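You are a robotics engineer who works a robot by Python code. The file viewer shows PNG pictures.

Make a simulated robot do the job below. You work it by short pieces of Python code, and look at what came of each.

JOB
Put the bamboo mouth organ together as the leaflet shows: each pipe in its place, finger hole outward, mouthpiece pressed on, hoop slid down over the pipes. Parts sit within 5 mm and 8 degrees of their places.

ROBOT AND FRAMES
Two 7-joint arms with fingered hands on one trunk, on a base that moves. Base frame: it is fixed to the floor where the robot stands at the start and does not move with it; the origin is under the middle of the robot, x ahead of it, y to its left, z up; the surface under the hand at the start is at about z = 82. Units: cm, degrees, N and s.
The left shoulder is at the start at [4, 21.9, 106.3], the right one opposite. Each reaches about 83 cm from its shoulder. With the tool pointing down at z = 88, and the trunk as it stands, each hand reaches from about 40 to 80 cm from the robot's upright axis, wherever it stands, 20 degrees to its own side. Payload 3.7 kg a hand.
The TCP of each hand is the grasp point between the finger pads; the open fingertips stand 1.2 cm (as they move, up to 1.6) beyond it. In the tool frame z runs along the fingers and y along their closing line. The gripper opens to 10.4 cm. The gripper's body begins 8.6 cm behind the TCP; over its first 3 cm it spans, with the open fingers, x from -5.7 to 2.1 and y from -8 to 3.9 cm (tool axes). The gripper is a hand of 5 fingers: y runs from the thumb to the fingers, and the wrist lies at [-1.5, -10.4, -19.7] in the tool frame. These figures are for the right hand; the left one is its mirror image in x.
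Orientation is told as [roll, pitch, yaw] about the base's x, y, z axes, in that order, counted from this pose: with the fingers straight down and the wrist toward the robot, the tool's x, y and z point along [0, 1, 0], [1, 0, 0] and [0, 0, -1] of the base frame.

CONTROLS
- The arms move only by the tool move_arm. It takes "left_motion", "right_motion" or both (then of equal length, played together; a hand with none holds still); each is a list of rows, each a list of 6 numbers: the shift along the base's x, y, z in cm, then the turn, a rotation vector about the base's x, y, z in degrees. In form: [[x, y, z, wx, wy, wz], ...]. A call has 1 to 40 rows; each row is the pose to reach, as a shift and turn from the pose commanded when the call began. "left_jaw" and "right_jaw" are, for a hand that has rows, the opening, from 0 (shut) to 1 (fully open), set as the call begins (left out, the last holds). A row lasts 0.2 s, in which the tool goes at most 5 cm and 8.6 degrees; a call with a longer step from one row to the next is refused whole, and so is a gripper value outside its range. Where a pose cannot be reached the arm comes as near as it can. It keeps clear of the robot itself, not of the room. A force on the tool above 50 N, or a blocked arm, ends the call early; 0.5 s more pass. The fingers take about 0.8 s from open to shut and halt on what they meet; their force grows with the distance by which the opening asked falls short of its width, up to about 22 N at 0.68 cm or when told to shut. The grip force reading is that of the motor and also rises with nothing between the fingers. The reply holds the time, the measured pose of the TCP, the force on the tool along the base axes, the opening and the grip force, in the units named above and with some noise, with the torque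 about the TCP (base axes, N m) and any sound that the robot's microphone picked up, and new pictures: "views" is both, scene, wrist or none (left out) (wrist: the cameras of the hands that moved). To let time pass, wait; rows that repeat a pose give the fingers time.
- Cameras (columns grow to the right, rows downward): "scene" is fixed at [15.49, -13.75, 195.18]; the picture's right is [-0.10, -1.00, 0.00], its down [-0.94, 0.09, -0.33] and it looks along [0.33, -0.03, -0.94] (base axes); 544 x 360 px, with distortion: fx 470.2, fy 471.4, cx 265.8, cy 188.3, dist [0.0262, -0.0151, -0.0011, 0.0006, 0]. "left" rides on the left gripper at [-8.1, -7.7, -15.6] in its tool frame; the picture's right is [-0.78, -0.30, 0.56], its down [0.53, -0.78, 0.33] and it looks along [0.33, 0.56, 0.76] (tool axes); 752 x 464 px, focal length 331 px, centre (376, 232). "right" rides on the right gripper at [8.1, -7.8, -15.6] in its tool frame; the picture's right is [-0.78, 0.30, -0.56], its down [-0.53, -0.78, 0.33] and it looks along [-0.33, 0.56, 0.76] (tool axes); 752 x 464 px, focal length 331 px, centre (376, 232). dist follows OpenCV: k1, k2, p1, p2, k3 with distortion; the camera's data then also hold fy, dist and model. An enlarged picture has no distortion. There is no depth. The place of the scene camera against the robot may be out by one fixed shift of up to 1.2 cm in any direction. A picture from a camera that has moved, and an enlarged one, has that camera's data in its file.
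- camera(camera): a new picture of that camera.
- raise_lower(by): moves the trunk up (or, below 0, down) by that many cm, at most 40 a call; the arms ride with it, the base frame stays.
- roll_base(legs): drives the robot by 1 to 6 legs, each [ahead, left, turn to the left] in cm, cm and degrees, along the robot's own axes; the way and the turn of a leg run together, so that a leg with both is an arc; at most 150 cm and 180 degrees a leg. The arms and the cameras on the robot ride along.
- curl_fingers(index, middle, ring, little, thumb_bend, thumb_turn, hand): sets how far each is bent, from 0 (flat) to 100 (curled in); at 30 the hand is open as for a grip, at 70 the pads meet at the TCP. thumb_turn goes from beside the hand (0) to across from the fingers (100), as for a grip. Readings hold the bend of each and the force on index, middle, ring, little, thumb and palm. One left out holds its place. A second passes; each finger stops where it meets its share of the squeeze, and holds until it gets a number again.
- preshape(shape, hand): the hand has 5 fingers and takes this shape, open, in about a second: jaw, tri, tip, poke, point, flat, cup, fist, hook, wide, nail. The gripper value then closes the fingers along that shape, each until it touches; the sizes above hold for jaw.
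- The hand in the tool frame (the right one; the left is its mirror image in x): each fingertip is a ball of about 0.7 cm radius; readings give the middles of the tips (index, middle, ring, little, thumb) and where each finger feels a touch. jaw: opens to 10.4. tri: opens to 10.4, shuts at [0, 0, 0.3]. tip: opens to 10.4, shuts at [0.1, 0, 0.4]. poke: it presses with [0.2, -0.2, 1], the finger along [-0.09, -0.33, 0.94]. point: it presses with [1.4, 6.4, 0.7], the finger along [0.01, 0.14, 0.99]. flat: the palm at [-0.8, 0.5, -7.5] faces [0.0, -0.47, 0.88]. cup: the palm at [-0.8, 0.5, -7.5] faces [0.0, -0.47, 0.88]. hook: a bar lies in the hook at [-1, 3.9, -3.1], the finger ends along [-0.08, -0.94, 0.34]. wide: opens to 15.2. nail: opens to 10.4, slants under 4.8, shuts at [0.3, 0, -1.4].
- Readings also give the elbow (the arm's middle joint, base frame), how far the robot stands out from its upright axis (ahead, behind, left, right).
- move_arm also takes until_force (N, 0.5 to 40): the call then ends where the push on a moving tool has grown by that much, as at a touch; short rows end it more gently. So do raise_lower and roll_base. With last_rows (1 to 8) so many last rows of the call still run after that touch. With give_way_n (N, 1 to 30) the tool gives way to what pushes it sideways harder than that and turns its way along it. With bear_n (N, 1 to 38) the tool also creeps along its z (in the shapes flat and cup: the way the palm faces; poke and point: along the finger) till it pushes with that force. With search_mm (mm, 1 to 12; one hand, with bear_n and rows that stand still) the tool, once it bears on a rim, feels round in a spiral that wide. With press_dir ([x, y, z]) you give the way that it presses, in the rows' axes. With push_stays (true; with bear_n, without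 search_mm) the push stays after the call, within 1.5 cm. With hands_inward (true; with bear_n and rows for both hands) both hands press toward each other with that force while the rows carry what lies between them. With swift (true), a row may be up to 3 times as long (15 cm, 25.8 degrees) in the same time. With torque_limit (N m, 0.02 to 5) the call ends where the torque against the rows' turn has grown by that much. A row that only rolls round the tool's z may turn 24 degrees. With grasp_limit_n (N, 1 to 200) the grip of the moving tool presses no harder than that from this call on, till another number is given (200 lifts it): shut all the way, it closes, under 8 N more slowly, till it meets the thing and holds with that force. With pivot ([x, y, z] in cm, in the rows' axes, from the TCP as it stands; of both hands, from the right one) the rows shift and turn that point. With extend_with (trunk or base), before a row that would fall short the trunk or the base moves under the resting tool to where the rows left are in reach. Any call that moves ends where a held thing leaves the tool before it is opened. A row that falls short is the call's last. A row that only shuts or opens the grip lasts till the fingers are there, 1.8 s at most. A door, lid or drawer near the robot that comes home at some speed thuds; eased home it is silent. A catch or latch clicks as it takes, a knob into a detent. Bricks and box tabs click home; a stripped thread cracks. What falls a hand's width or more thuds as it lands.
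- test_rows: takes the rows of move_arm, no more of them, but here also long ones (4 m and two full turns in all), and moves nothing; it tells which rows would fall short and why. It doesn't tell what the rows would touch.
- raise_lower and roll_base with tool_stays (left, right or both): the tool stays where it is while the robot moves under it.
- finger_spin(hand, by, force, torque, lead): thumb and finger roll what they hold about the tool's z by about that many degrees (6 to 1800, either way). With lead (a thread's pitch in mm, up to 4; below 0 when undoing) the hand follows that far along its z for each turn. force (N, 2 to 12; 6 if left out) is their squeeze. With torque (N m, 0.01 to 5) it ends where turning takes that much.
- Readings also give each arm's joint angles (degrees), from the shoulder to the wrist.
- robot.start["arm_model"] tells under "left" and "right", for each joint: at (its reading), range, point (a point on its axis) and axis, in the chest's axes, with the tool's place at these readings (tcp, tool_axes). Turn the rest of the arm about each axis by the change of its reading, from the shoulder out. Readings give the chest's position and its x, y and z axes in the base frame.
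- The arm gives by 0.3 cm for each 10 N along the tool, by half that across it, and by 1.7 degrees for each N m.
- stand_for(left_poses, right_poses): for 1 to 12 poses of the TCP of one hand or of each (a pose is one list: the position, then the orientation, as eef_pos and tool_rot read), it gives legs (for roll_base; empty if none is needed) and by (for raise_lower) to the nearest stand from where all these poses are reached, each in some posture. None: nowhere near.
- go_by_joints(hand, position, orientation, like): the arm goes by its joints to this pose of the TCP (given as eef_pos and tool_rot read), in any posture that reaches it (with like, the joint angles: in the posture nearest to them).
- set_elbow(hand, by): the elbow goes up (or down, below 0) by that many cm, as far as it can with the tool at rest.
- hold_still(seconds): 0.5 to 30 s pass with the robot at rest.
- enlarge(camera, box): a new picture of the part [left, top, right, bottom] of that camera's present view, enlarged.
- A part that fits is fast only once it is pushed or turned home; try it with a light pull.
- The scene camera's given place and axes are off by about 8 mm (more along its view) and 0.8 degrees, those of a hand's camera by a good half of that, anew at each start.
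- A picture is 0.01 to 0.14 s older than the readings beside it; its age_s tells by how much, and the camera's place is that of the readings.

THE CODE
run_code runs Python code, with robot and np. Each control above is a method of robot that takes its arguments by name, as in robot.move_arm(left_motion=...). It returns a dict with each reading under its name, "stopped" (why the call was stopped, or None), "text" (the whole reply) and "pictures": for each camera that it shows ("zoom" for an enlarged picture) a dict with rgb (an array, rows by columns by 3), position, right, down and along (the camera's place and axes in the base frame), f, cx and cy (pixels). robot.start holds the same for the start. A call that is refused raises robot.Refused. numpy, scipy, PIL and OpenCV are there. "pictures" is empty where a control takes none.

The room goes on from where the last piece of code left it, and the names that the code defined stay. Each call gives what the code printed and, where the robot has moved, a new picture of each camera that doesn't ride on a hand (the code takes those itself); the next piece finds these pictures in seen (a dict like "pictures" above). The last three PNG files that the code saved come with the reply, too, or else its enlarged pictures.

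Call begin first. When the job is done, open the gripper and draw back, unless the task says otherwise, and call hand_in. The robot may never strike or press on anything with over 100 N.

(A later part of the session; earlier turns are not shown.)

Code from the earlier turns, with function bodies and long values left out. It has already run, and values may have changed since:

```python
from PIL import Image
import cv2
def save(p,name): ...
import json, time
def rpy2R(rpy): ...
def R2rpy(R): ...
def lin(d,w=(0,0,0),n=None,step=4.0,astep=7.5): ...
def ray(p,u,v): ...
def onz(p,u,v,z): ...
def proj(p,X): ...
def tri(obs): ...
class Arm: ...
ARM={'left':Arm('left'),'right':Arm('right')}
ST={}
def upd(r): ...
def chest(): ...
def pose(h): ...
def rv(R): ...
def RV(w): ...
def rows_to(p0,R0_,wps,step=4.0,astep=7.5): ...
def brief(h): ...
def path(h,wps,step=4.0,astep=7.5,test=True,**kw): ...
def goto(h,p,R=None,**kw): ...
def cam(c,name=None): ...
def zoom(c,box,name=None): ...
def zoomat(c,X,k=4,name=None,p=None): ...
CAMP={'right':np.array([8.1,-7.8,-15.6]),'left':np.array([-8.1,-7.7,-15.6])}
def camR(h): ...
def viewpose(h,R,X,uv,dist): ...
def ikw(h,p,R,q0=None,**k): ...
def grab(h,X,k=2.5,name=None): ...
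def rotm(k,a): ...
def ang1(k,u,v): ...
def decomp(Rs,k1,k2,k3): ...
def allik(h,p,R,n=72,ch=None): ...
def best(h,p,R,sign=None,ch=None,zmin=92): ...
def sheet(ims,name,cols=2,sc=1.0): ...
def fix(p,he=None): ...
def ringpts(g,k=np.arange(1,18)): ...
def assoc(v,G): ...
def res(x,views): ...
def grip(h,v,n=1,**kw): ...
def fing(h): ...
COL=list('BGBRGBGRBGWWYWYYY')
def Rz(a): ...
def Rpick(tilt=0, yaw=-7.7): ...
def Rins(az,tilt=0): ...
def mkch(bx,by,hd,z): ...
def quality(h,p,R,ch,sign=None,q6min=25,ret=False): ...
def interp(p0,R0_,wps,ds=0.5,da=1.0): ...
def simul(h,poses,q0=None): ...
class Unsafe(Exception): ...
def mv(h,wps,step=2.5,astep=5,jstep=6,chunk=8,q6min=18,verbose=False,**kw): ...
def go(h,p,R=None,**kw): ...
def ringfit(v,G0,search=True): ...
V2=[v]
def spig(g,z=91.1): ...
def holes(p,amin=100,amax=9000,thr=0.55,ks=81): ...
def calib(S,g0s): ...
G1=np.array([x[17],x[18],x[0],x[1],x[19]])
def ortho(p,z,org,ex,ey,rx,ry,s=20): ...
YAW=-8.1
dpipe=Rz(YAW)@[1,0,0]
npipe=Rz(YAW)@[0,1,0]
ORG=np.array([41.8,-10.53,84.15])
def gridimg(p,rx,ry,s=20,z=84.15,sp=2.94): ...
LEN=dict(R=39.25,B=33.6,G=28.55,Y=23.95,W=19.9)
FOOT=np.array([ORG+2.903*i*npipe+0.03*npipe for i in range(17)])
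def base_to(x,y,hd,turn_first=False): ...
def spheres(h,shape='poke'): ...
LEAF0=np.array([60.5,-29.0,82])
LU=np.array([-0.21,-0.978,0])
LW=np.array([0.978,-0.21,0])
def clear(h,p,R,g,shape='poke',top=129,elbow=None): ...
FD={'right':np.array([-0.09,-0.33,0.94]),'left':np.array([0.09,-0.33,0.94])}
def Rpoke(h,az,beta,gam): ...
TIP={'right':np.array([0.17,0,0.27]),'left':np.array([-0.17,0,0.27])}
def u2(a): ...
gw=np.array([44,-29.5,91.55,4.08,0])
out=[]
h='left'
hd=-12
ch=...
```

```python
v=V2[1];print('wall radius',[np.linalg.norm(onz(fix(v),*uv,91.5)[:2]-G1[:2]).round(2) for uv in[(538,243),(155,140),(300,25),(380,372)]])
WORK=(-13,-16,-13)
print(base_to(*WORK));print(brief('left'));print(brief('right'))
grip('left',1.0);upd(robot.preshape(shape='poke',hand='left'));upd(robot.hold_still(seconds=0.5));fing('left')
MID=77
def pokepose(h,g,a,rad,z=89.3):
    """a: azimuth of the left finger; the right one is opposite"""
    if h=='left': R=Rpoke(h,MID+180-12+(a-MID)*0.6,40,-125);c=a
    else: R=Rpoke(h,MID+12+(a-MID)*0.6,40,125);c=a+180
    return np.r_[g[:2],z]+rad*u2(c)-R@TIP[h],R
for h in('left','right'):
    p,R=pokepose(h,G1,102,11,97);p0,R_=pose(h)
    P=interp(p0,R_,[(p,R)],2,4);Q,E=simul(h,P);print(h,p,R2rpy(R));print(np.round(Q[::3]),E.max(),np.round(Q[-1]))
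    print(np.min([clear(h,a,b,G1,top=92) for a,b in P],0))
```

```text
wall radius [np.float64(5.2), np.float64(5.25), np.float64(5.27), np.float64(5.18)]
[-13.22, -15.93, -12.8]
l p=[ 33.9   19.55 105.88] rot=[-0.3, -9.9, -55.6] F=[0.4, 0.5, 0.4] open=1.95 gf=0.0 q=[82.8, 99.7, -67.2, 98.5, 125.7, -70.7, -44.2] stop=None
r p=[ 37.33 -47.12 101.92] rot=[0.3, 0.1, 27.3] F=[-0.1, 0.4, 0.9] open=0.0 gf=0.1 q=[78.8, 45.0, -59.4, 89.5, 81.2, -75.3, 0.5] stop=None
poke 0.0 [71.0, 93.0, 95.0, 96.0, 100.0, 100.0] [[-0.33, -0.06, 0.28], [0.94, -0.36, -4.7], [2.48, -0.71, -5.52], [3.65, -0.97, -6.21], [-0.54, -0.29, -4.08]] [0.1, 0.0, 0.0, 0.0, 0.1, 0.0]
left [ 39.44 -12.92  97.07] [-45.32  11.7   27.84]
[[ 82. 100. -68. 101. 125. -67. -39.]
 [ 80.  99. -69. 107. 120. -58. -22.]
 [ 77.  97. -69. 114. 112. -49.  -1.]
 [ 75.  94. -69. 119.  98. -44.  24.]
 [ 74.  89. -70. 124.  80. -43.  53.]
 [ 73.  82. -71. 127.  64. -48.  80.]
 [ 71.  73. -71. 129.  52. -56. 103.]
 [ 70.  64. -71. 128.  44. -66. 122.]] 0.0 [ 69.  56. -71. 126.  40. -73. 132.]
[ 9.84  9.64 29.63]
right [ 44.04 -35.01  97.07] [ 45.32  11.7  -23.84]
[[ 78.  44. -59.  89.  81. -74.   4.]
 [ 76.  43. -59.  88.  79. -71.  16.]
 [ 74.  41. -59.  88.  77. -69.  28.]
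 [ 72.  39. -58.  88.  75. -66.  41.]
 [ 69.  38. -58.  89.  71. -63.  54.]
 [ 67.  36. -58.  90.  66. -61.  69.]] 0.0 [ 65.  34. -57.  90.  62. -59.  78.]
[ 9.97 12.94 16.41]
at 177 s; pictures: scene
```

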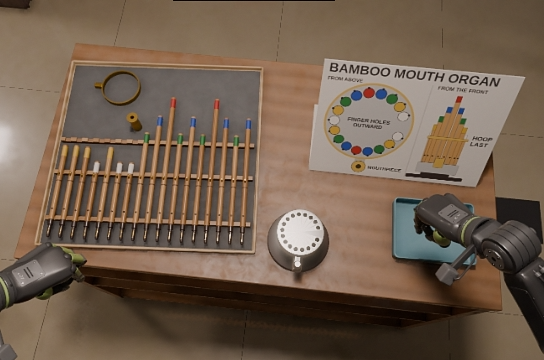

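```python
for h in('left','right'):
    go(h,*pokepose(h,G1,100,11,97));go(h,*pokepose(h,G1,100,7.5,89.6),step=1.5);print(brief(h))
vl=grab('left',G1[:3],2.2);vr=grab('right',G1[:3],2.2)
for v in(vl,vr):
    try: print(ringfit(v,G1))
    except Exception as e: print(e)
sheet([vl['full'],vr['full'],vl,vr],'sheet',2,0.7)
```

```text
l p=[ 40.58 -16.31  89.53] rot=[-45.3, 11.9, 26.8] F=[0.2, 0.9, 0.2] open=0.0 gf=0.0 q=[60.8, 49.6, -75.5, 118.9, 27.7, -66.8, 134.8] stop=None
r p=[ 43.23 -31.54  89.73] rot=[45.4, 11.5, -25.0] F=[-0.1, 0.1, 0.5] open=0.0 gf=0.0 q=[56.3, 31.0, -59.5, 91.8, 50.2, -54.2, 84.7] stop=None
(array([  42.06,  -23.91,   91.55,    4.08, -101.98]), [0], 1.0806918344213552)
(array([  41.89,  -23.92,   91.55,    4.08, -102.09]), [0], 0.45352474092034323)
at 194 s; pictures: scene, sheet.png
```

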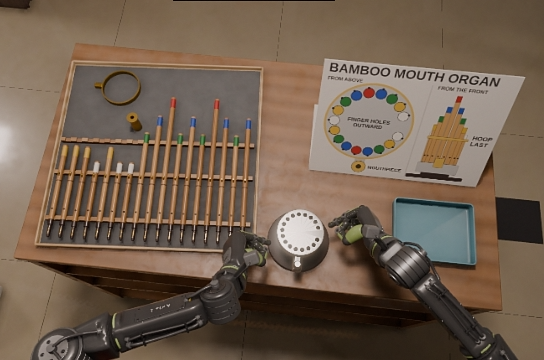

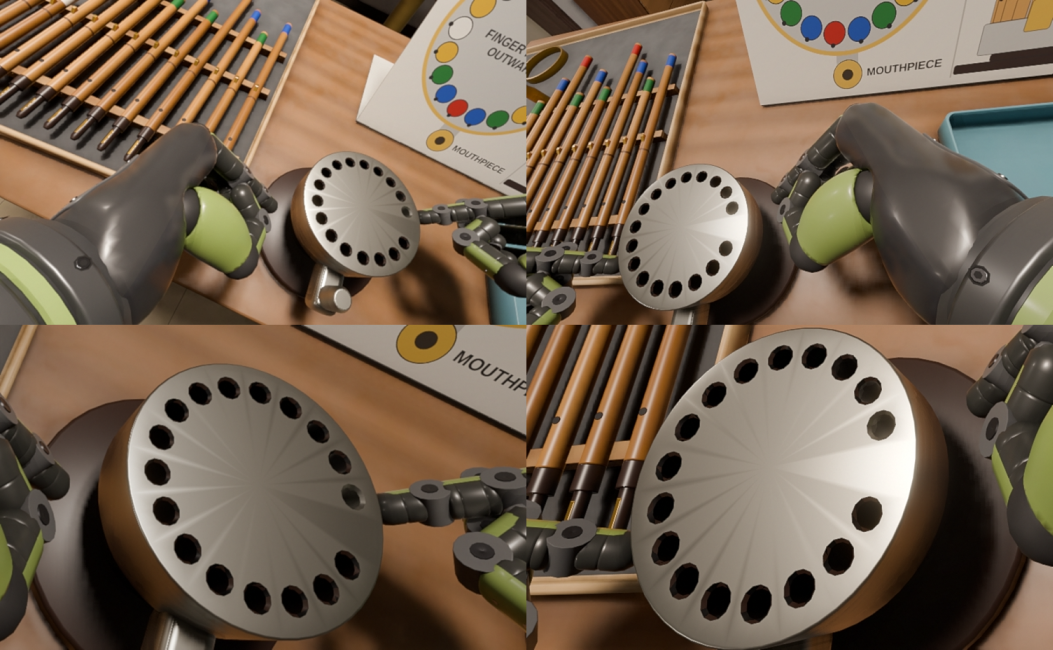

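```python
G1[:2]=[41.95,-23.92]
def mv2(PL,PR,**kw):
    rows={}
    for h,P in(('left',PL),('right',PR)):
        p0,R_=pose(h);rows[h+'_motion']=[[float(x) for x in np.r_[p-p0,rv(R@R_.T)]] for p,R in P]
    t=robot.test_rows(**rows)['text']
    if not t.startswith('every row is in reach'): raise Unsafe(t[:400])
    r=upd(robot.move_arm(**rows,**kw))
    if r['stopped']: print('STOPPED',r['stopped'])
    return r
def pk(g,a,rads,z=89.5):
    return mv2([pokepose('left',g,a,r,z) for r in rads],[pokepose('right',g,a,r,z) for r in rads])
def forces(a):
    upd(robot.hold_still(seconds=0.5));fl,fr=np.array(ST['left_mean force']),np.array(ST['right_mean force'])
    return f"L rad {fl@u2(a):.1f} tan {fl@u2(a+90):.1f} z {fl[2]:.1f} | R rad {fr@u2(a+180):.1f} tan {fr@u2(a+270):.1f} z {fr[2]:.1f} tips {ST['left_fingertips'][0]} {ST['right_fingertips'][0]}"
pk(G1,100,[7.1,6.7,6.3]);print(forces(100))
for r_ in(6.0,5.8,5.6):
    pk(G1,100,[r_+0.1,r_]);print(r_,forces(100))
```

```text
L rad 0.2 tan -0.1 z -0.1 | R rad 0.0 tan 0.0 z 0.1 tips [-0.15, 0.07, 0.3] [0.17, -0.02, 0.27]
6.0 L rad 0.0 tan -0.2 z -0.3 | R rad -0.0 tan 0.5 z 0.2 tips [-0.15, 0.07, 0.3] [0.17, -0.02, 0.27]
5.8 L rad 2.5 tan -0.3 z 0.2 | R rad 1.7 tan 0.1 z 0.3 tips [-0.15, 0.07, 0.3] [0.16, 0.16, 0.3]
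5.6 L rad 6.8 tan -0.1 z -0.3 | R rad 5.0 tan -1.2 z -0.4 tips [-0.13, -0.07, 0.33] [0.16, 0.16, 0.3]
at 200 s; pictures: scene
```

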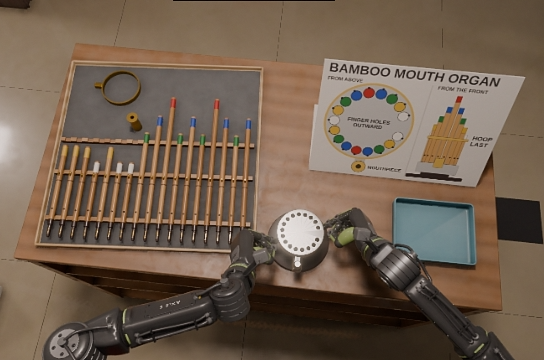

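```python
pk(G1,100,[5.5,5.4,5.3]);print(forces(100))
def stroke(g0,g1,a0,a1,rad,z=89.5,da=2.0,ds=0.3):
    n=int(np.ceil(max(abs(a1-a0)/da,np.linalg.norm(np.array(g1[:2])-g0[:2])/ds)));T=np.arange(1,n+1)/n
    f=lambda h:[pokepose(h,np.array(g0[:2])+(np.array(g1[:2])-g0[:2])*t,a0+(a1-a0)*t,rad,z) for t in T]
    return mv2(f('left'),f('right'))
stroke(G1,G1,100,80,5.3);print(forces(80))
g=G1.copy();g[4]-=20;vr=grab('right',G1[:3],2.2,'c1');print(ringfit(vr,g))
```

```text
L rad 17.3 tan 3.6 z 0.1 | R rad 13.2 tan -0.1 z -0.8 tips [-0.14, 0.08, 0.36] [0.21, 0.26, 0.41]
L rad 16.6 tan 3.0 z 0.5 | R rad 18.6 tan 3.3 z -2.4 tips [-0.08, 0.51, 0.4] [0.36, -0.2, 0.2]
(array([  41.81,  -23.83,   91.55,    4.08, -121.96]), [0], 0.14129641137619275)
at 205 s; pictures: scene, c1.png
```

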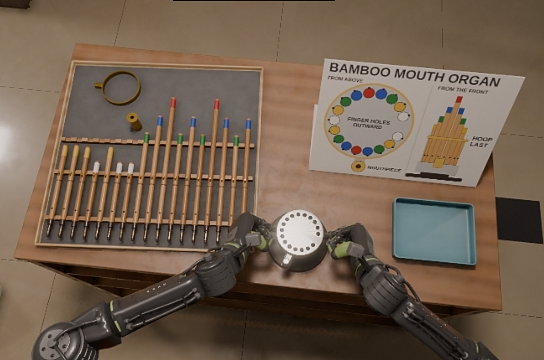

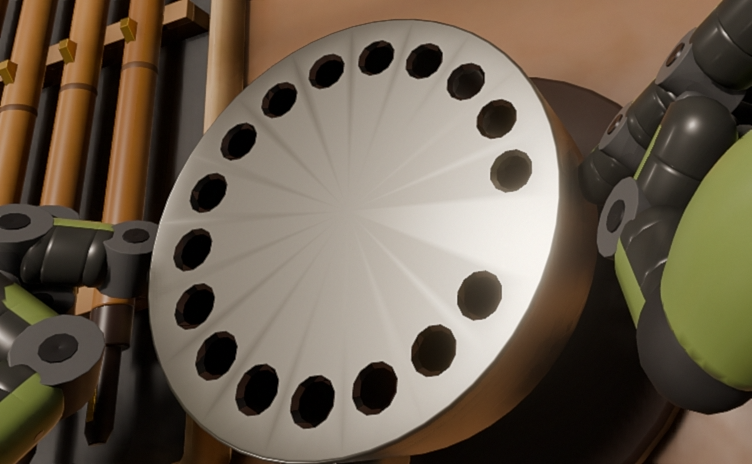

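```python
GW=np.array([44.5,-31.0,91.55,4.08,-122.])
stroke(G1,GW,80,80,5.36);print(forces(80),brief('left'),brief('right'))
for h in('left','right'):
    P=[pokepose(h,GW,a,5.36,89.5) for a in range(80,35,-5)];Q,E=simul(h,P);print(np.round(Q[::2]),E.max(),np.min([clear(h,a,b,GW) for a,b in P],0))
vr=grab('right',GW[:3],2.2,'c1');print(ringfit(vr,GW))
```

```text
L rad 24.5 tan 1.0 z 0.0 | R rad 18.6 tan 0.5 z -1.6 tips [-0.23, 0.49, 0.41] [0.26, 0.04, 0.26] l p=[ 45.73 -24.99  89.46] rot=[-45.3, 11.7, 15.4] F=[3.5, 24.6, 1.0] open=0.0 gf=0.0 q=[66.9, 35.2, -77.5, 97.4, 37.3, -55.4, 118.9] stop=None r p=[ 43.32 -36.5   89.64] rot=[44.9, 11.9, -37.0] F=[-2.4, -18.8, -1.3] open=0.0 gf=0.0 q=[54.2, 35.1, -57.7, 95.9, 41.6, -58.1, 97.5] stop=None
[[ 67.  34. -78.  97.  38. -55. 118.]
 [ 69.  35. -79.  92.  45. -48. 108.]
 [ 71.  34. -80.  86.  55. -43.  96.]
 [ 72.  32. -81.  80.  68. -39.  81.]
 [ 73.  29. -80.  73.  80. -39.  64.]] 0.0 [ 1.27  5.44 10.22]
[[ 54.  35. -58.  95.  41. -57.  97.]
 [ 52.  34. -57. 100.  34. -63. 107.]
 [ 50.  33. -57. 104.  27. -69. 115.]
 [ 49.  31. -58. 106.  21. -76. 122.]
 [ 49.  28. -58. 108.  16. -83. 129.]] 0.0 [ 1.75  5.44 14.12]
(array([  44.12,  -30.58,   91.55,    4.08, -121.72]), [0], 0.2637663680293448)
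at 212 s; pictures: scene, c1.png
```

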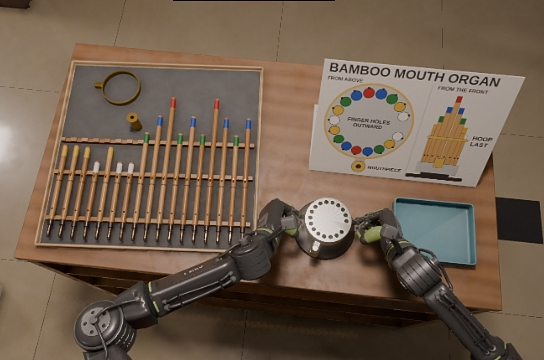

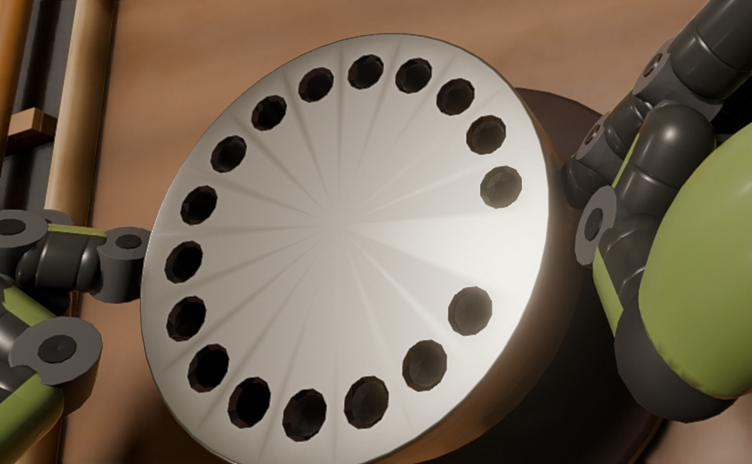

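```python
GW[:2]=[44.3,-30.75]
pk(GW,80,[5.55,5.6]);print(forces(80))
stroke(GW,GW,80,44,5.55);print(forces(44))
pk(GW,44,[5.9,6.3,7,8,9])
g=GW.copy();g[4]=-158;vr=grab('right',GW[:3],2.2,'c1');G,miss,e=ringfit(vr,g);print(G,miss,e)
vl=grab('left',GW[:3],2.2);print(ringfit(vl,g));print(brief('left'),brief('right'))
```

```text
L rad 21.7 tan -3.7 z 0.2 | R rad 18.2 tan -1.1 z 2.5 tips [-0.06, 0.71, 0.51] [0.16, 0.22, 0.43]
L rad 19.3 tan 5.9 z 1.2 | R rad 21.4 tan 5.4 z 1.3 tips [-0.02, 0.57, 0.48] [0.15, 0.29, 0.39]
[  44.16  -30.75   91.55    4.08 -155.27] [0] 0.12393425355656656
(array([  44.31,  -30.87,   91.55,    4.08, -155.32]), [0], 1.08826969588837)
l p=[ 49.8  -25.18  89.29] rot=[-46.0, 12.2, -8.3] F=[0.2, -0.4, -0.2] open=0.0 gf=0.1 q=[71.8, 31.6, -78.5, 72.0, 82.7, -39.4, 60.5] stop=None r p=[ 37.91 -36.24  89.37] rot=[46.2, 11.7, -57.4] F=[-0.5, 0.0, -0.8] open=0.0 gf=0.0 q=[45.5, 34.3, -56.6, 114.1, 17.8, -79.4, 126.4] stop=None
at 220 s; pictures: scene, c1.png
```

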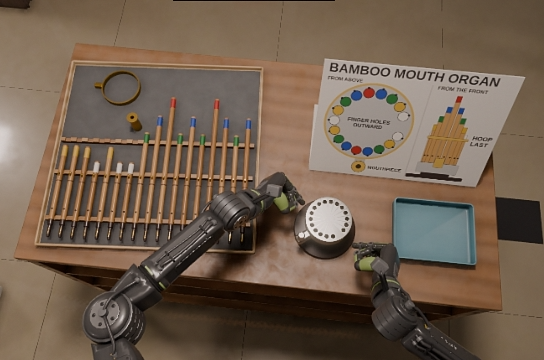

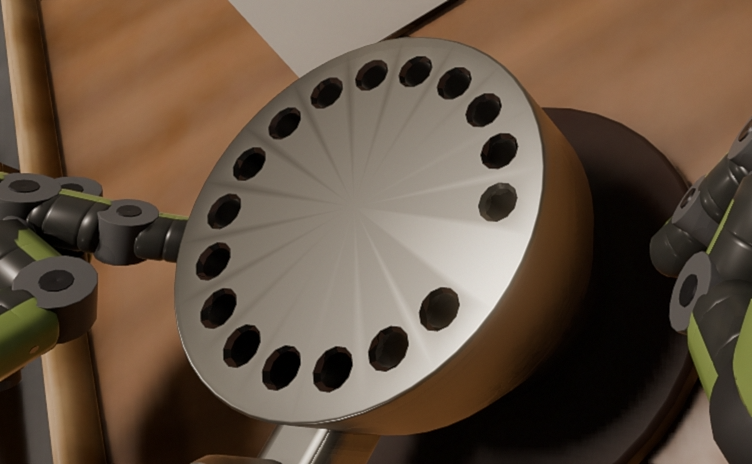

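```python
G[:2]=[44.22,-30.8]
def rel(p,R,b=None):
    bx,by,bh=ST['robot x, y, heading'] if b is None else b
    if np.shape(R)==(3,): R=rpy2R(R)
    return Rz(bh)@np.array(p,float)+[bx,by,0],Rz(bh)@R
def safe(h,wps,shape='poke',lim=(2.5,1.5,2),top=129,**kw):
    wps=[(np.array(p,float),rpy2R(R) if np.shape(R)==(3,) else R) for p,R in wps]
    p0,R_=pose(h);P=interp(p0,R_,wps,1.5,3);cl=np.array([clear(h,a,b,G,shape,top) for a,b in P])
    lim=np.minimum(lim,clear(h,p0,R_,G,shape,top)-0.3)
    if (cl.min(0)<lim).any(): raise Unsafe('clearance %s at %s'%(cl.min(0),cl.argmin(0)/len(P)))
    return mv(h,wps,**kw)
safe('left',[pokepose('left',G,60,13,99),pokepose('left',G,77,20,104),rel([52,22,108],[0,0,-35])])
safe('right',[pokepose('right',G,60,13,97),rel([32,-27,102],[0,0,15])])
print(brief('left'));print(brief('right'))
PICK=(5,17,-58);QL0=np.array(ST['left_joint angles'])
def Rpick(): return Rz(YAW)@rpy2R([0,0,-90])
def simch(h,P,q0,ch):
    c,C=ch;q=np.array(q0,float);Q=[];E=[]
    for p,R in P:
        q,e=ARM[h].ik(C.T@(p-c),C.T@R,q,iters=25,margin=1);Q.append(q);E.append(e)
    Q=np.array(Q);s=ARM[h];m=np.minimum(Q-s.rng[:,0],s.rng[:,1]-Q).min(0)
    return Q[-1],f"end {np.round(Q[-1])} err {max(E):.1f} marg {np.round(m)} |q6|min {np.abs(Q[:,5]).min():.0f}"
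for tz in (106,114):
  chP=mkch(*PICK,tz);chW=mkch(*WORK,tz);print('trunk',tz)
  for i,nrm in((0,125),(3,170),(10,185),(16,165)):
    L=LEN[COL[i]]-1.8;gp=FOOT[i]+L*dpipe;c0=rel([52,22,108],[0,0,-35],PICK)
    q,s=simch('left',interp(*c0,[(gp+[0,0,12],Rpick()),(gp,Rpick()),(gp+[0,0,12],Rpick()),c0],2,4),QL0,chP);print(i,'pick',s)
    c0=rel([52,22,108],[0,0,-35],WORK);zi=91.55+L
    hp=np.r_[G[:2],zi+1]+4.08*u2(nrm)
    q,s=simch('left',interp(*c0,[(np.array([38,-8,zi+3]),Rins(-35)),(hp+6*u2(nrm),Rins(nrm-180)),(hp,Rins(nrm-180)),(hp-[0,0,4],Rins(nrm-180))],2,4),q,chW);print(i,'ins ',s)
```

```text
Traceback (most recent call last):
  File "code46", line 14, in <module>
    safe('right',[pokepose('right',G,60,13,97),rel([32,-27,102],[0,0,15])])
    ~~~~^^^^^^^^^^^^^^^^^^^^^^^^^^^^^^^^^^^^^^^^^^^^^^^^^^^^^^^^^^^^^^^^^^^
  File "code46", line 12, in safe
    return mv(h,wps,**kw)
  File "code26", line 30, in mv
    if not t.startswith('every row is in reach'): raise Unsafe(t[:400])
                                                  ^^^^^^^^^^^^^^^^^^^^^
Unsafe: right hand would fall short: row 2, 3 (row 2: joint 4 at its end (1 is at the shoulder); short by 1.1 cm and 2.0 degrees; the last pose is in reach with the trunk moved by -5.0 cm; with extend_with the robot looks for a place from which the rows are in reach)
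right fingertips at the last pose, as now bent (base frame): [[12.0, -49.2, 101.7], [11.8, -50.3, 106.7], [11.5, -52.0, 107.5], [11.3, -53.2
at 231 s; pictures: scene
```

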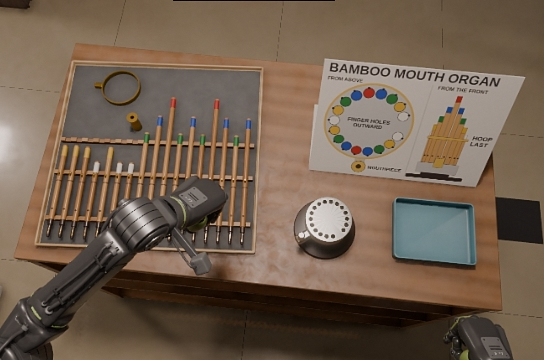

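```python
RCARRY=([38,-40,101],[0,0,10]);LCARRY=([50,28,106],[0,0,-30])
safe('right',[rel(*RCARRY)]);safe('left',[rel(*LCARRY)])
print(brief('left'));print(brief('right'))
PICK=(5,17,-58);QL0=np.array(ST['left_joint angles'])
def Rpick(): return Rz(YAW)@rpy2R([0,0,-90])
def simch(h,P,q0,ch):
    c,C=ch;q=np.array(q0,float);Q=[];E=[]
    for p,R in P:
        q,e=ARM[h].ik(C.T@(p-c),C.T@R,q,iters=25,margin=1);Q.append(q);E.append(e)
    Q=np.array(Q);s=ARM[h];m=np.minimum(Q-s.rng[:,0],s.rng[:,1]-Q).min(0)
    return Q[-1],f"end {np.round(Q[-1])} err {max(E):.1f} marg {np.round(m)} |q6|min {np.abs(Q[:,5]).min():.0f}"
for tz in (106,114):
  chP=mkch(*PICK,tz);chW=mkch(*WORK,tz);print('trunk',tz)
  for i,nrm in((0,125),(3,170),(10,185),(16,165)):
    L=LEN[COL[i]]-1.8;gp=FOOT[i]+L*dpipe;c0=rel(*LCARRY,PICK)
    q,s=simch('left',interp(*c0,[(gp+[0,0,12],Rpick()),(gp,Rpick()),(gp+[0,0,12],Rpick()),c0],2,4),QL0,chP);print(i,'pick',s)
    c0=rel(*LCARRY,WORK);zi=91.55+L
    hp=np.r_[G[:2],zi+1]+4.08*u2(nrm)
    q,s=simch('left',interp(*c0,[(np.array([38,-8,zi+3]),Rins(-35)),(hp+6*u2(nrm),Rins(nrm-180)),(hp,Rins(nrm-180)),(hp-[0,0,4],Rins(nrm-180))],2,4),q,chW);print(i,'ins ',s)
```

```text
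l p=[ 41.71   0.45 105.9 ] rot=[-0.1, -0.3, -42.9] F=[0.0, 0.2, -1.2] open=0.0 gf=0.0 q=[94.4, 66.9, -75.0, 102.9, 91.6, -71.0, 7.4] stop=None
r p=[ 15.08 -63.17 100.99] rot=[0.5, -0.1, -3.1] F=[-0.1, 0.1, -0.5] open=0.0 gf=0.1 q=[59.2, 100.7, -50.6, 123.0, 89.8, -58.7, 17.2] stop=None
trunk 106
0 pick end [104.  60. -72.  94.  96. -83.   7.] err 0.0 marg [ 66.  64.  74.  30.  59.  32. 119.] |q6|min 69
0 ins  end [  85.   34.  -50.   86.  127.  -46. -125.] err 0.0 marg [65. 55. 76. 30. 34. 33. 47.] |q6|min 42
3 pick end [ 114.   17.  -75.    3.   96. -109.  -39.] err 11.4 marg [56. 40. 72.  1. 59.  6. 95.] |q6|min 79
3 ins  end [133. -17. -75.   3. 101. -73. -91.] err 16.5 marg [28.  4. 72.  1. 42.  5. 37.] |q6|min 72
10 pick end [103.  60. -70.  94.  95. -84.   7.] err 0.0 marg [ 67.  40.  53.  40.  46.  31. 119.] |q6|min 61
10 ins  end [ 80.  17. -76. 115.  -1. -78. -14.] err 0.0 marg [67. 34. 71.  8. 20. 24. 38.] |q6|min 14
16 pick end [103.  60. -70.  94.  95. -84.   7.] err 0.0 marg [67. 33. 49. 42. 43. 13. 92.] |q6|min 83
16 ins  end [ 82.  32. -69. 119.  19. -49. -24.] err 0.0 marg [67. 55. 77. 13. 28. 33. 51.] |q6|min 20
trunk 114
0 pick end [ 96.  65. -76. 102.  92. -72.   8.] err 0.0 marg [ 74.  64.  71.  29.  55.  43. 111.] |q6|min 62
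0 ins  end [  78.   39.  -58.   92.  136.  -39. -138.] err 0.0 marg [73. 61. 72. 21. 26. 44. 34.] |q6|min 28
3 pick end [ 104.   18.  -78.    3.  101. -105.  -43.] err 13.2 marg [66. 41. 69.  1. 52. 10. 89.] |q6|min 69
3 ins  end [125. -20.  -2.   3.  25. -75. -92.] err 20.3 marg [34.  1. 64.  1.  6.  1. 28.] |q6|min 75
10 pick end [ 94.  65. -74. 102.  91. -73.   8.] err 0.0 marg [ 76.  40.  44.  35.  41.  42. 108.] |q6|min 46
10 ins  end [  83.   19.  -99.  114.  163.   77. -171.] err 3.2 marg [32. 38.  1.  6.  1. 26.  1.] |q6|min 2
16 pick end [ 94.  65. -73. 102.  91. -73.   8.] err 0.0 marg [74. 33. 34. 36. 32. 29. 80.] |q6|min 69
16 ins  end [ 134.   10. -146.  120.  160.   58. -111.] err 0.8 marg [24. 33.  1.  9.  1. 44. 23.] |q6|min 3
at 234 s; pictures: scene
```

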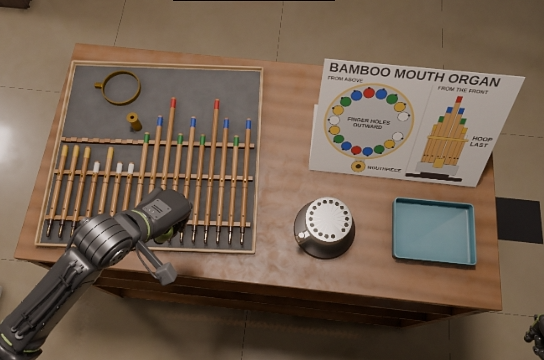

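```python
def track(h,P,q0,ch):
    c,C=ch;q=np.array(q0,float);Q=[];E=[]
    for p,R in P:
        q,e=ARM[h].ik(C.T@(p-c),C.T@R,q,iters=12,margin=1);Q.append(q);E.append(e)
        if e>1: break
    return np.array(Q),max(E)
def score(h,Q,e):
    s=ARM[h];m=np.minimum(Q-s.rng[:,0],s.rng[:,1]-Q).min(0);m[3]=min(m[3]*1.5,Q[:,3].min()-20)
    return -1 if e>0.5 else min(m.min(),np.abs(Q[:,5]).min()-15)
def elbowof(h,q,ch): return ch[1]@ARM[h].fk(q,True)[2][3]+ch[0]
def swivel(h,p,R,q,ch,dz):
    """posture after set_elbow by dz"""
    Q,m,E=allik(h,p,R,n=120,ch=ch);z0=elbowof(h,q,ch)[2];cur=q
    while abs(elbowof(h,cur,ch)[2]-z0)<abs(dz):
        zc=elbowof(h,cur,ch)[2];d=np.abs(Q-cur).max(1);ok=(d<15)&((E[:,2]-zc)*np.sign(dz)>0.05)
        if not ok.any(): break
        cur=Q[np.where(ok,d,1e9).argmin()]
    return cur
t0=time.time();out=[]
zi=114
for b in [(-20,-20,-13),(-13,-16,-13),(-13,-28,-13),(-6,-28,-13),(-20,-8,-30),(-13,-20,-30)]:
  for dz in(5,15,25):
    ch=mkch(*b,zi-dz);c0=rel(np.array(LCARRY[0])+[0,0,zi-dz-114],LCARRY[1],b)
    pre=(np.array([38,-14,zi+3.]),Rins(-45));mid=(c0[0]*0.5+pre[0]*0.5+[0,5,0],RV(0.35*rv(pre[1]@c0[1].T))@c0[1])
    Qa,ea=track('left',interp(*c0,[mid],4,8),QL0,ch)
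    for drop in(0,12,24):
        q=swivel('left',*mid,Qa[-1],ch,-drop) if drop else Qa[-1]
        Q,e=track('left',interp(*mid,[pre],4,8),q,ch);sc=[score('left',Q,e)];ez=[]
        for nrm in(100,120,140,160,180):
            hp=np.r_[G[:2],zi]+4.08*u2(nrm)
            Q2,e2=track('left',interp(*pre,[(hp+5*u2(nrm)+[0,0,3],Rins(nrm-180)),(hp,Rins(nrm-180))],4,8),Q[-1],ch);sc.append(score('left',Q2,e2));ez.append(elbowof('left',Q2[-1],ch))
        out.append((round(min(sc[:1]+sc[2:])),b,dz,drop,np.round(sc),np.round(Q[-1]),np.round(ez[0]),np.round(ez[-1])))
out.sort(key=lambda t:-t[0])
for o in out[:16]: print(*o)
print(time.time()-t0)
```

```text
28 (-20, -20, -13) 5 12 [31. -1. 31. 40. 39. 28.] [  54.   30.    1.   95.  102.  -78. -120.] [ 20.  -3. 114.] [16. -2. 93.]
27 (-20, -8, -30) 5 12 [27. 17. 41. 39. 36. 30.] [  45.   39.    5.  110.   92.  -67. -106.] [ 25.   4. 104.] [21. -1. 94.]
26 (-20, -8, -30) 25 0 [39. -1. 36. 26. 30. 32.] [ 103.   56.  -47.   86.  116.  -56. -101.] [ 21.   4. 105.] [ 23.   6. 103.]
26 (-13, -20, -30) 25 0 [33. 14. 26. 28. 38. 32.] [ 108.   77.  -47.   97.  131.  -60. -101.] [32.  4. 95.] [ 29.   5. 103.]
25 (-13, -16, -13) 25 0 [ 37. -12.  35.  25.  26.  29.] [ 100.   47.  -42.   89.  123.  -57. -103.] [ 24.  -1. 103.] [ 23.   7. 106.]
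23 (-13, -28, -13) 25 0 [ 26. -12.  23.  31.  25.  32.] [ 100.   60.  -41.   82.  138.  -68. -114.] [ 25.  -4. 101.] [ 21.   6. 103.]
22 (-13, -16, -13) 5 12 [32. 17. 38. 40. 26. 22.] [  49.   32.   -2.  113.   99.  -69. -107.] [ 26.   3. 101.] [23. -0. 94.]
19 (-6, -28, -13) 25 0 [22.  9. 19. 26. 29. 33.] [ 103.   69.  -42.   96.  142.  -62. -107.] [32.  3. 94.] [ 26.   7. 106.]
17 (-13, -16, -13) 15 12 [17. 12. 31. 34. 33. 24.] [ 68.  23.   0. 104.  92. -82. -97.] [27.  0. 98.] [26. -1. 94.]
16 (-20, -20, -13) 25 0 [37. -1. 16. 34. 21. 28.] [ 100.   43.  -41.   70.  127.  -67. -117.] [ 18.   3. 102.] [ 17.   6. 103.]
15 (-20, -20, -13) 15 12 [15. -1. 23. 30. 32. 26.] [  72.   22.    5.   86.   92.  -89. -111.] [ 19.   0. 110.] [19. -4. 91.]
13 (-20, -20, -13) 15 0 [30. -1. 27. 23. 13. 15.] [  85.   53.  -43.   86.  134.  -57. -125.] [ 19.  -1. 110.] [ 19.   7. 106.]
12 (-13, -16, -13) 15 0 [24. 19. 30. 12. 14. 15.] [  86.   58.  -45.  104.  129.  -45. -112.] [ 27.   6. 101.] [ 26.   8. 109.]
12 (-20, -8, -30) 15 0 [24.  7. 29. 12. 18. 18.] [  90.   68.  -51.  101.  124.  -41. -110.] [ 25.   5. 104.] [ 25.   7. 106.]
10 (-13, -28, -13) 15 0 [11.  5. 10. 17. 14. 16.] [  89.   74.  -50.   97.  153.  -56. -131.] [ 26.   2. 102.] [ 22.   8. 108.]
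10 (-13, -28, -13) 15 12 [10.  1. 16. 20. 22. 18.] [  68.   28.   18.   97.   99.  -99. -101.] [27. -6. 97.] [26. -6. 91.]
8.258506774902344
at 234 s; pictures: none, as the robot has not moved
```

```python
upd(robot.raise_lower(by=106-ST['chest position'][2]));print(brief('left'),brief('right'),ST['chest position'])
RCARRY=([38,-40,95],[0,0,10]);LCARRY=([50,28,100],[0,0,-30])
safe('left',[rel(*LCARRY)]);safe('right',[rel(*RCARRY)]);QL0=np.array(ST['left_joint angles']);QR0=np.array(ST['right_joint angles'])
GRIP=dict(W=14.5,Y=22.0,G=26.5,B=31.7,R=37.3)
PST={}
for i in range(17):
    gp=FOOT[i]+GRIP[COL[i]]*dpipe;out=[]
    for by in(0,6,12,18,24):
        for hd in(-45,-60,-72):
            b=(round(34.6+0.207*by-33,1),by,hd);ch=mkch(*b,106);c0=rel(*LCARRY,b)
            Q,e=track('left',interp(*c0,[(gp+[0,0,12],Rpick()),(gp,Rpick())],4,8),QL0,ch)
            dorg=min(np.linalg.norm((rel(*LCARRY,b)[0]-G[:3])[:2]),99)
            out.append((round(score('left',Q,e)),b,round(dorg)))
    out=[o for o in out if o[2]>=16];out.sort(key=lambda t:-t[0]);PST[i]=out[0][1];print(i,COL[i],out[:3])
```

```text
l p=[41.75  0.38 97.29] rot=[-0.2, -0.2, -43.1] F=[0.1, -0.7, -1.0] open=0.0 gf=0.0 q=[95.0, 66.7, -75.7, 102.7, 91.8, -70.9, 7.4] stop=None r p=[ 14.98 -63.46  92.33] rot=[0.5, -0.2, -3.1] F=[0.0, 0.2, -0.3] open=0.0 gf=0.1 q=[57.9, 100.8, -49.4, 122.8, 89.9, -58.4, 17.1] stop=None [-13.3, -16.12, 106.01]
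0 B [(27, (4.1, 12, -60), 16), (24, (6.6, 24, -72), 17), (16, (5.3, 18, -60), 22)]
1 G [(40, (6.6, 24, -72), 17), (39, (5.3, 18, -60), 22), (38, (4.1, 12, -60), 16)]
2 B [(36, (6.6, 24, -72), 17), (33, (4.1, 12, -60), 16), (28, (5.3, 18, -60), 22)]
3 R [(8, (6.6, 24, -72), 17), (-1, (1.6, 0, -45), 20), (-1, (2.8, 6, -45), 25)]
4 G [(39, (6.6, 24, -60), 28), (39, (6.6, 24, -72), 17), (37, (5.3, 18, -60), 22)]
5 B [(34, (6.6, 24, -60), 28), (34, (6.6, 24, -72), 17), (32, (5.3, 18, -60), 22)]
6 G [(38, (6.6, 24, -60), 28), (37, (6.6, 24, -45), 43), (37, (6.6, 24, -72), 17)]
7 R [(24, (6.6, 24, -72), 17), (8, (5.3, 18, -60), 22), (6, (6.6, 24, -60), 28)]
8 B [(31, (6.6, 24, -60), 28), (30, (6.6, 24, -72), 17), (28, (5.3, 18, -60), 22)]
9 G [(35, (6.6, 24, -60), 28), (34, (6.6, 24, -45), 43), (32, (6.6, 24, -72), 17)]
10 W [(41, (6.6, 24, -45), 43), (38, (5.3, 18, -45), 37), (38, (6.6, 24, -60), 28)]
11 W [(40, (6.6, 24, -45), 43), (37, (6.6, 24, -60), 28), (36, (5.3, 18, -45), 37)]
12 Y [(33, (6.6, 24, -45), 43), (32, (6.6, 24, -60), 28), (29, (5.3, 18, -45), 37)]
13 W [(37, (6.6, 24, -45), 43), (32, (5.3, 18, -45), 37), (29, (6.6, 24, -60), 28)]
14 Y [(30, (6.6, 24, -45), 43), (27, (6.6, 24, -60), 28), (25, (5.3, 18, -45), 37)]
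15 Y [(28, (6.6, 24, -45), 43), (25, (6.6, 24, -60), 28), (22, (5.3, 18, -45), 37)]
16 Y [(26, (6.6, 24, -45), 43), (22, (6.6, 24, -60), 28), (20, (5.3, 18, -45), 37)]
at 238 s; pictures: scene
```

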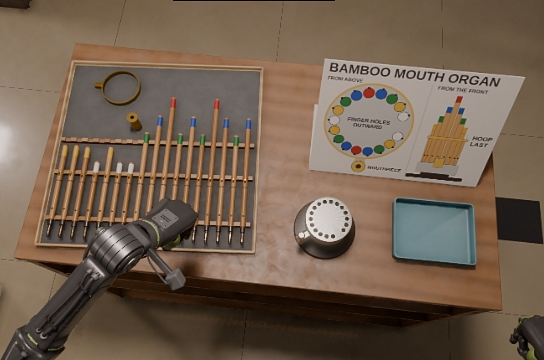

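```python
INS=(-18,-12,-24)
def camuv(h,p,R,X):
    d=(np.atleast_2d(X)-(p+R@CAMP[h]))@(R@camR(h));return np.c_[376+331*d[:,0]/d[:,2],232+331*d[:,1]/d[:,2]]
def obspose(azc,el,dist,uv,roll,X):
    """camera at azimuth azc, elevation el from X; X shows at uv; roll about the line of sight"""
    d=np.array([(uv[0]-376)/331,(uv[1]-232)/331,1]);d/=np.linalg.norm(d)
    up=np.array([0,-1,0.])-d*(-d[1]);up/=np.linalg.norm(up);A=np.c_[d,up,np.cross(d,up)]
    w=-(np.cos(np.radians(el))*u2(azc)+[0,0,np.sin(np.radians(el))]);uw=np.array([0,0,1.])-w*w[2];uw/=np.linalg.norm(uw);uw=RV(w*roll)@uw
    M=np.c_[w,uw,np.cross(w,uw)]@A.T;R=M@camR('right').T
    return X-w*dist-R@CAMP['right'],R
ch=mkch(*INS,106);c0=rel(*RCARRY,INS)
for azc in(165,195,225):
    X=np.r_[G[:2],92.5]+4.08*u2(azc-42);out=[]
    for uv in[(200,200),(180,300),(260,130)]:
        for roll in(-60,-40,-20,0,20):
          for dist in(20,25):
            p,R=obspose(azc,32,dist,uv,roll,X)
            cl=clear('right',p,R,G);Q,e=track('right',interp(*c0,[(p,R)],4,8),QR0,ch)
            if cl[0]>4 and cl[1]>2: out.append((round(score('right',Q,e)),uv,roll,dist,cl,p,np.round(R2rpy(R)),np.round(camuv('right',p,R,X+[0,0,9])[0])))
    out.sort(key=lambda t:-t[0]);print(azc)
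    for o in out[:6]: print(*o)
```

```text
165
22 (260, 130) -20 20 [ 4.28  9.64 24.37] [ 33.77 -34.15  89.73] [  8. -18. -28.] [332. -57.]
20 (200, 200) -20 20 [ 4.26 12.19 24.76] [ 35.69 -36.    93.15] [  8. -32. -31.] [269.  34.]
20 (260, 130) 0 20 [ 5.05  6.4  24.69] [ 33.06 -31.42  87.5 ] [ 24. -12. -43.] [260. -93.]
18 (200, 200) -40 25 [ 4.88 17.53 29.22] [ 33.41 -35.3   98.76] [-12. -33. -10.] [294. 105.]
18 (260, 130) 20 20 [ 5.21  3.41 24.89] [ 33.05 -28.11  86.12] [ 38.  -2. -56.] [ 177. -102.]
17 (200, 200) 0 20 [ 5.46  9.72 25.22] [ 34.28 -34.47  90.33] [ 25. -24. -50.] [200.   2.]
195
31 (260, 130) -40 25 [ 6.26 15.   24.15] [ 34.8  -40.93  95.18] [-10. -19.  18.] [353.  30.]
31 (260, 130) -20 20 [ 4.28  9.64 19.88] [ 36.84 -38.92  89.73] [  8. -18.   2.] [332. -57.]
31 (260, 130) -20 25 [ 7.79 12.29 24.41] [ 32.75 -40.02  92.38] [  8. -18.   2.] [313.  -8.]
31 (260, 130) 0 20 [ 5.05  6.4  20.72] [ 34.87 -36.92  87.5 ] [ 24. -12. -13.] [260. -93.]
30 (200, 200) -20 20 [ 4.26 12.19 19.98] [ 39.43 -39.57  93.15] [  8. -32.  -1.] [269.  34.]
30 (200, 200) 0 20 [ 5.46  9.72 20.33] [ 37.45 -38.95  90.33] [ 25. -24. -20.] [200.   2.]
225
36 (200, 200) 0 25 [ 9.02 10.04 16.87] [ 39.43 -44.24  92.98] [ 25. -24.  10.] [200.  53.]
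36 (200, 200) 20 25 [ 9.97  6.   17.9 ] [ 36.86 -43.72  90.66] [ 38. -13.  -5.] [139.  49.]
36 (260, 130) -20 25 [ 7.79 12.22 16.95] [ 38.9  -44.52  92.38] [  8. -18.  32.] [313.  -8.]
36 (260, 130) 0 25 [ 8.71  6.76 17.61] [ 36.18 -43.77  90.15] [ 24. -12.  17.] [260. -31.]
36 (260, 130) 20 25 [ 9.25  5.49 19.48] [ 33.31 -42.12  88.77] [38. -2.  4.] [201. -34.]
35 (200, 200) -20 25 [ 7.33 14.84 17.21] [ 41.46 -43.79  95.8 ] [  8. -32.  29.] [253.  73.]
at 238 s; pictures: none, as the robot has not moved
```

```python
def drive(x,y,hd,minorg=6):
    bx,by,bh=ST['robot x, y, heading'];d=np.array([x-bx,y-by,0]);th=hd-bh;t=np.radians(th)
    v=Rz(-bh-th/2)@d*(1 if abs(t)<1e-3 else (t/2)/np.sin(t/2))
    for h in('left','right'):
        p,R=pose(h);pl=Rz(-bh)@(p-[bx,by,0]);Rl=Rz(-bh)@R;c=np.array([bx,by,0.]);worst=np.full(3,99.)
        for i in range(20):
            c=c+Rz(bh+th*(i+.5)/20)@v/20;Rb=Rz(bh+th*(i+1)/20)
            worst=np.minimum(worst,clear(h,c+Rb@pl,Rb@Rl,G,'tri'))
        if worst[0]<minorg or worst[1]<2 or worst[2]<4: raise Unsafe('drive %s %s'%(h,worst))
    r=upd(robot.roll_base(legs=[[float(v[0]),float(v[1]),float(th)]]))
    if r['stopped']: raise Unsafe('base '+str(r['stopped']))
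    return ST['robot x, y, heading']
print(drive(6.6,24,-50))
upd(robot.preshape(shape='tri',hand='left'));upd(robot.hold_still(seconds=0.5));fing('left');grip('left',0.3);grip('left',0.14);fing('left')
i=10;gp=FOOT[i]+GRIP['W']*dpipe
safe('left',[(gp+[0,0,12],Rpick())],'tri');go('left',gp+[0,0,3.2],Rpick(),step=2);print(brief('left'));fing('left')
def tipsw(h): p,R=pose(h);return p+np.array(ST[h+'_fingertips'])@R.T
def rack(X): return (np.array(X)-ORG)@np.c_[dpipe,npipe,[0,0,1]]
def overlay(v,pts,col=(255,255,0),r=4,im=None):
    im=np.ascontiguousarray(v['rgb']).astype(np.uint8).copy() if im is None else im
    for u,w in np.atleast_2d(proj(fix(v),pts)): cv2.circle(im,(int(u),int(w)),r,col,1,cv2.LINE_AA)
    return im
v=grab('left',gp+[0,0,1],2.5);im=overlay(v,tipsw('left')[[0,1,4]]);im=overlay(v,[FOOT[i]+s*dpipe for s in range(8,21)],(0,255,0),2,im);Image.fromarray(im).save('left.png')
print(rack(tipsw('left')[[0,1,4]]),rack(gp))
```

```text
[5.76, 23.04, -50.0]
tri 9.75 [32.0, 30.0, 95.0, 96.0, 34.0, 97.0] [[-0.93, 5.54, 0.33], [0.9, 5.95, 0.43], [2.48, -0.71, -5.52], [3.59, -0.94, -6.2], [0.02, -6.06, 0.17]] [0.0, 0.0, 0.1, 0.0, 0.1, 0.0]
tri 1.2 [64.0, 64.0, 95.0, 96.0, 66.0, 100.0] [[-0.8, 1.41, 0.42], [0.86, 1.37, 0.41], [2.61, -0.62, -5.6], [3.69, -0.82, -6.19], [-0.06, -1.37, 0.21]] [0.0, 0.0, 0.0, 0.0, 0.1, 0.1]
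l p=[60.26 15.94 87.24] rot=[0.1, 0.0, -98.4] F=[0.4, 0.5, 0.4] open=1.42 gf=0.0 q=[79.4, 89.1, -77.3, 109.2, 109.9, -60.1, -33.4] stop=None
tri 1.42 [64.0, 64.0, 95.0, 96.0, 64.0, 100.0] [[-0.8, 1.41, 0.42], [0.86, 1.37, 0.41], [2.61, -0.62, -5.6], [3.69, -0.82, -6.19], [-0.04, -1.49, 0.29]] [0.1, 0.1, 0.0, 0.0, 0.1, 0.1]
[[13.74 27.4   2.68]
 [15.4  27.43  2.69]
 [14.51 30.3   2.81]] [14.5  29.06  0.  ]
at 250 s; pictures: scene, left.png
```

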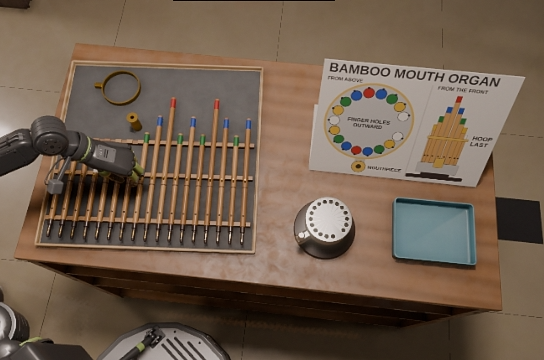

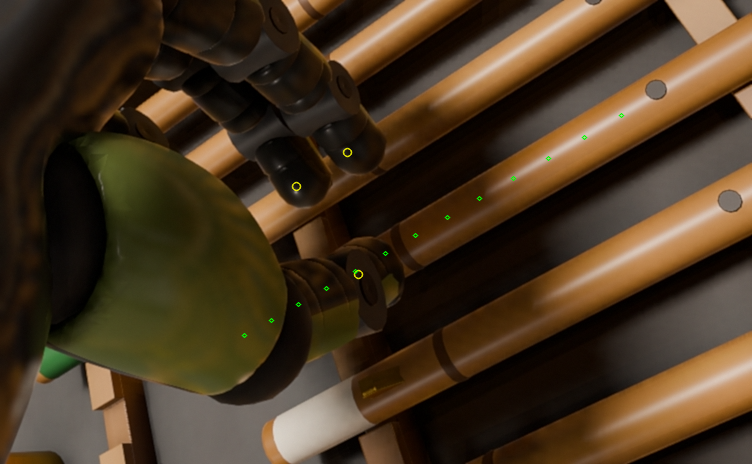

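```python
def settle(h,p,R,tol=0.07,atol=0.25,n=3,**kw):
    for k in range(n):
        p0,R_=pose(h);d=np.array(p)-p0;w=rv(R@R_.T)
        if np.linalg.norm(d)<tol and np.linalg.norm(w)<atol: break
        if np.linalg.norm(d)>2 or np.linalg.norm(w)>5: raise Unsafe('settle too far %s %s'%(d,w))
        upd(robot.move_arm(**{h+'_motion':[[float(x) for x in np.r_[d,w]]]*2},**kw))
    p0,R_=pose(h);return np.array(p)-p0,rv(R@R_.T)
def mf(h,t=0.5): upd(robot.hold_still(seconds=t));return np.array(ST[h+'_mean force'])
print(settle('left',gp+[0,0,1.9],Rpick()))
r=go('left',gp+[0,0,0.3],Rpick(),step=0.3,until_force=4);print(brief('left'),mf('left'));fing('left');print(rack(tipsw('left')[[0,1,4]]))
v=grab('left',gp+[0,0,0.5],3,'left')
```

```text
(array([-0.  ,  0.05, -0.01]), array([-0.01, -0.1 , -0.2 ]))
STOPPED stopped in row 5 (left hand): the force on the tool changed by as much as was asked; the commanded pose now lies on the row's line, as far along as the tool got
l p=[60.25 16.21 85.15] rot=[0.2, -0.2, -98.2] F=[-0.1, 0.1, 0.9] open=1.42 gf=0.1 q=[76.7, 89.6, -78.8, 109.3, 109.7, -56.1, -35.4] stop=stopped in row 5 (left hand): the force on the tool changed by as much as was asked; the commanded pose now lies on the row's line, as far along as the tool got [0.71 1.09 0.97]
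tri 1.42 [64.0, 65.0, 95.0, 96.0, 64.0, 100.0] [[-0.78, 1.44, 0.45], [0.74, 1.51, 0.39], [2.61, -0.62, -5.6], [3.69, -0.82, -6.19], [-0.04, -1.49, 0.29]] [0.0, 1.2, 0.1, 0.1, 0.0, 0.1]
[[13.76 27.63  0.58]
 [15.28 27.56  0.65]
 [14.5  30.56  0.73]]
at 254 s; pictures: scene, left.png
```

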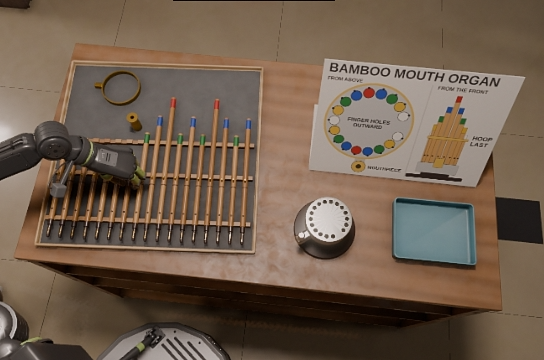

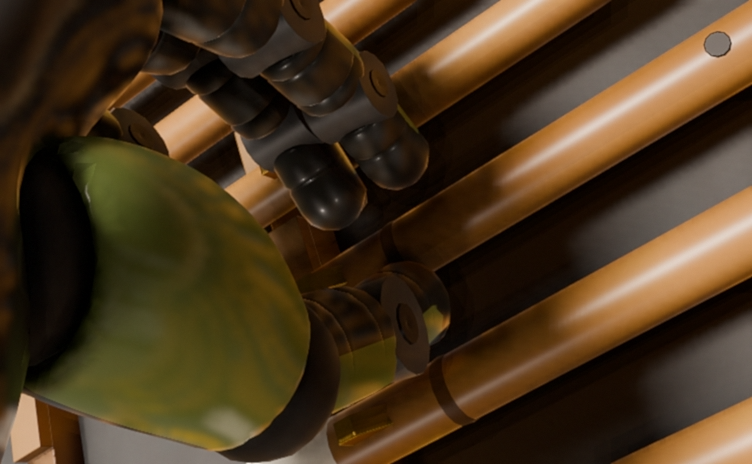

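```python
print([l for l in r['text'].split('\n') if l.startswith('left') and ('touch' in l or 'feel' in l)])
gp2=gp+0.15*npipe-0.3*dpipe
print(settle('left',gp2+[0,0,1.1],Rpick()))
r=go('left',gp2+[0,0,0.3],Rpick(),step=0.2,until_force=5);print(brief('left'),mf('left'));fing('left');print(rack(tipsw('left')[[0,1,4]]))
print([l for l in r['text'].split('\n') if l.startswith('left') and ('touch' in l or 'feel' in l)])
v=grab('left',gp+[0,0,0.5],3,'left')
```

```text
['left_touch: [-, [0.93, 2.34, 0.58], -, -, -]']
(array([ 0.02, -0.  , -0.03]), array([ 0.3 , -0.04, -0.1 ]))
STOPPED stopped in row 4 (left hand): the force on the tool changed by as much as was asked; the commanded pose now lies on the row's line, as far along as the tool got
l p=[59.72 16.53 85.18] rot=[-0.1, 0.1, -98.1] F=[0.7, 2.1, 2.9] open=1.37 gf=0.0 q=[76.3, 90.0, -78.6, 110.1, 109.2, -56.1, -34.6] stop=stopped in row 4 (left hand): the force on the tool changed by as much as was asked; the commanded pose now lies on the row's line, as far along as the tool got [-0.01  2.95  2.38]
tri 1.48 [64.0, 65.0, 95.0, 96.0, 64.0, 100.0] [[-0.78, 1.44, 0.45], [0.87, 1.43, 0.4], [2.61, -0.62, -5.6], [3.69, -0.82, -6.19], [-0.04, -1.49, 0.29]] [0.0, 3.7, 0.0, 0.0, 0.0, 0.0]
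[[13.15 27.89  0.57]
 [14.8  27.9   0.61]
 [13.89 30.82  0.74]]
['left_touch: [-, [0.82, 2.62, 0.44], -, -, -]']
at 258 s; pictures: scene, left.png
```

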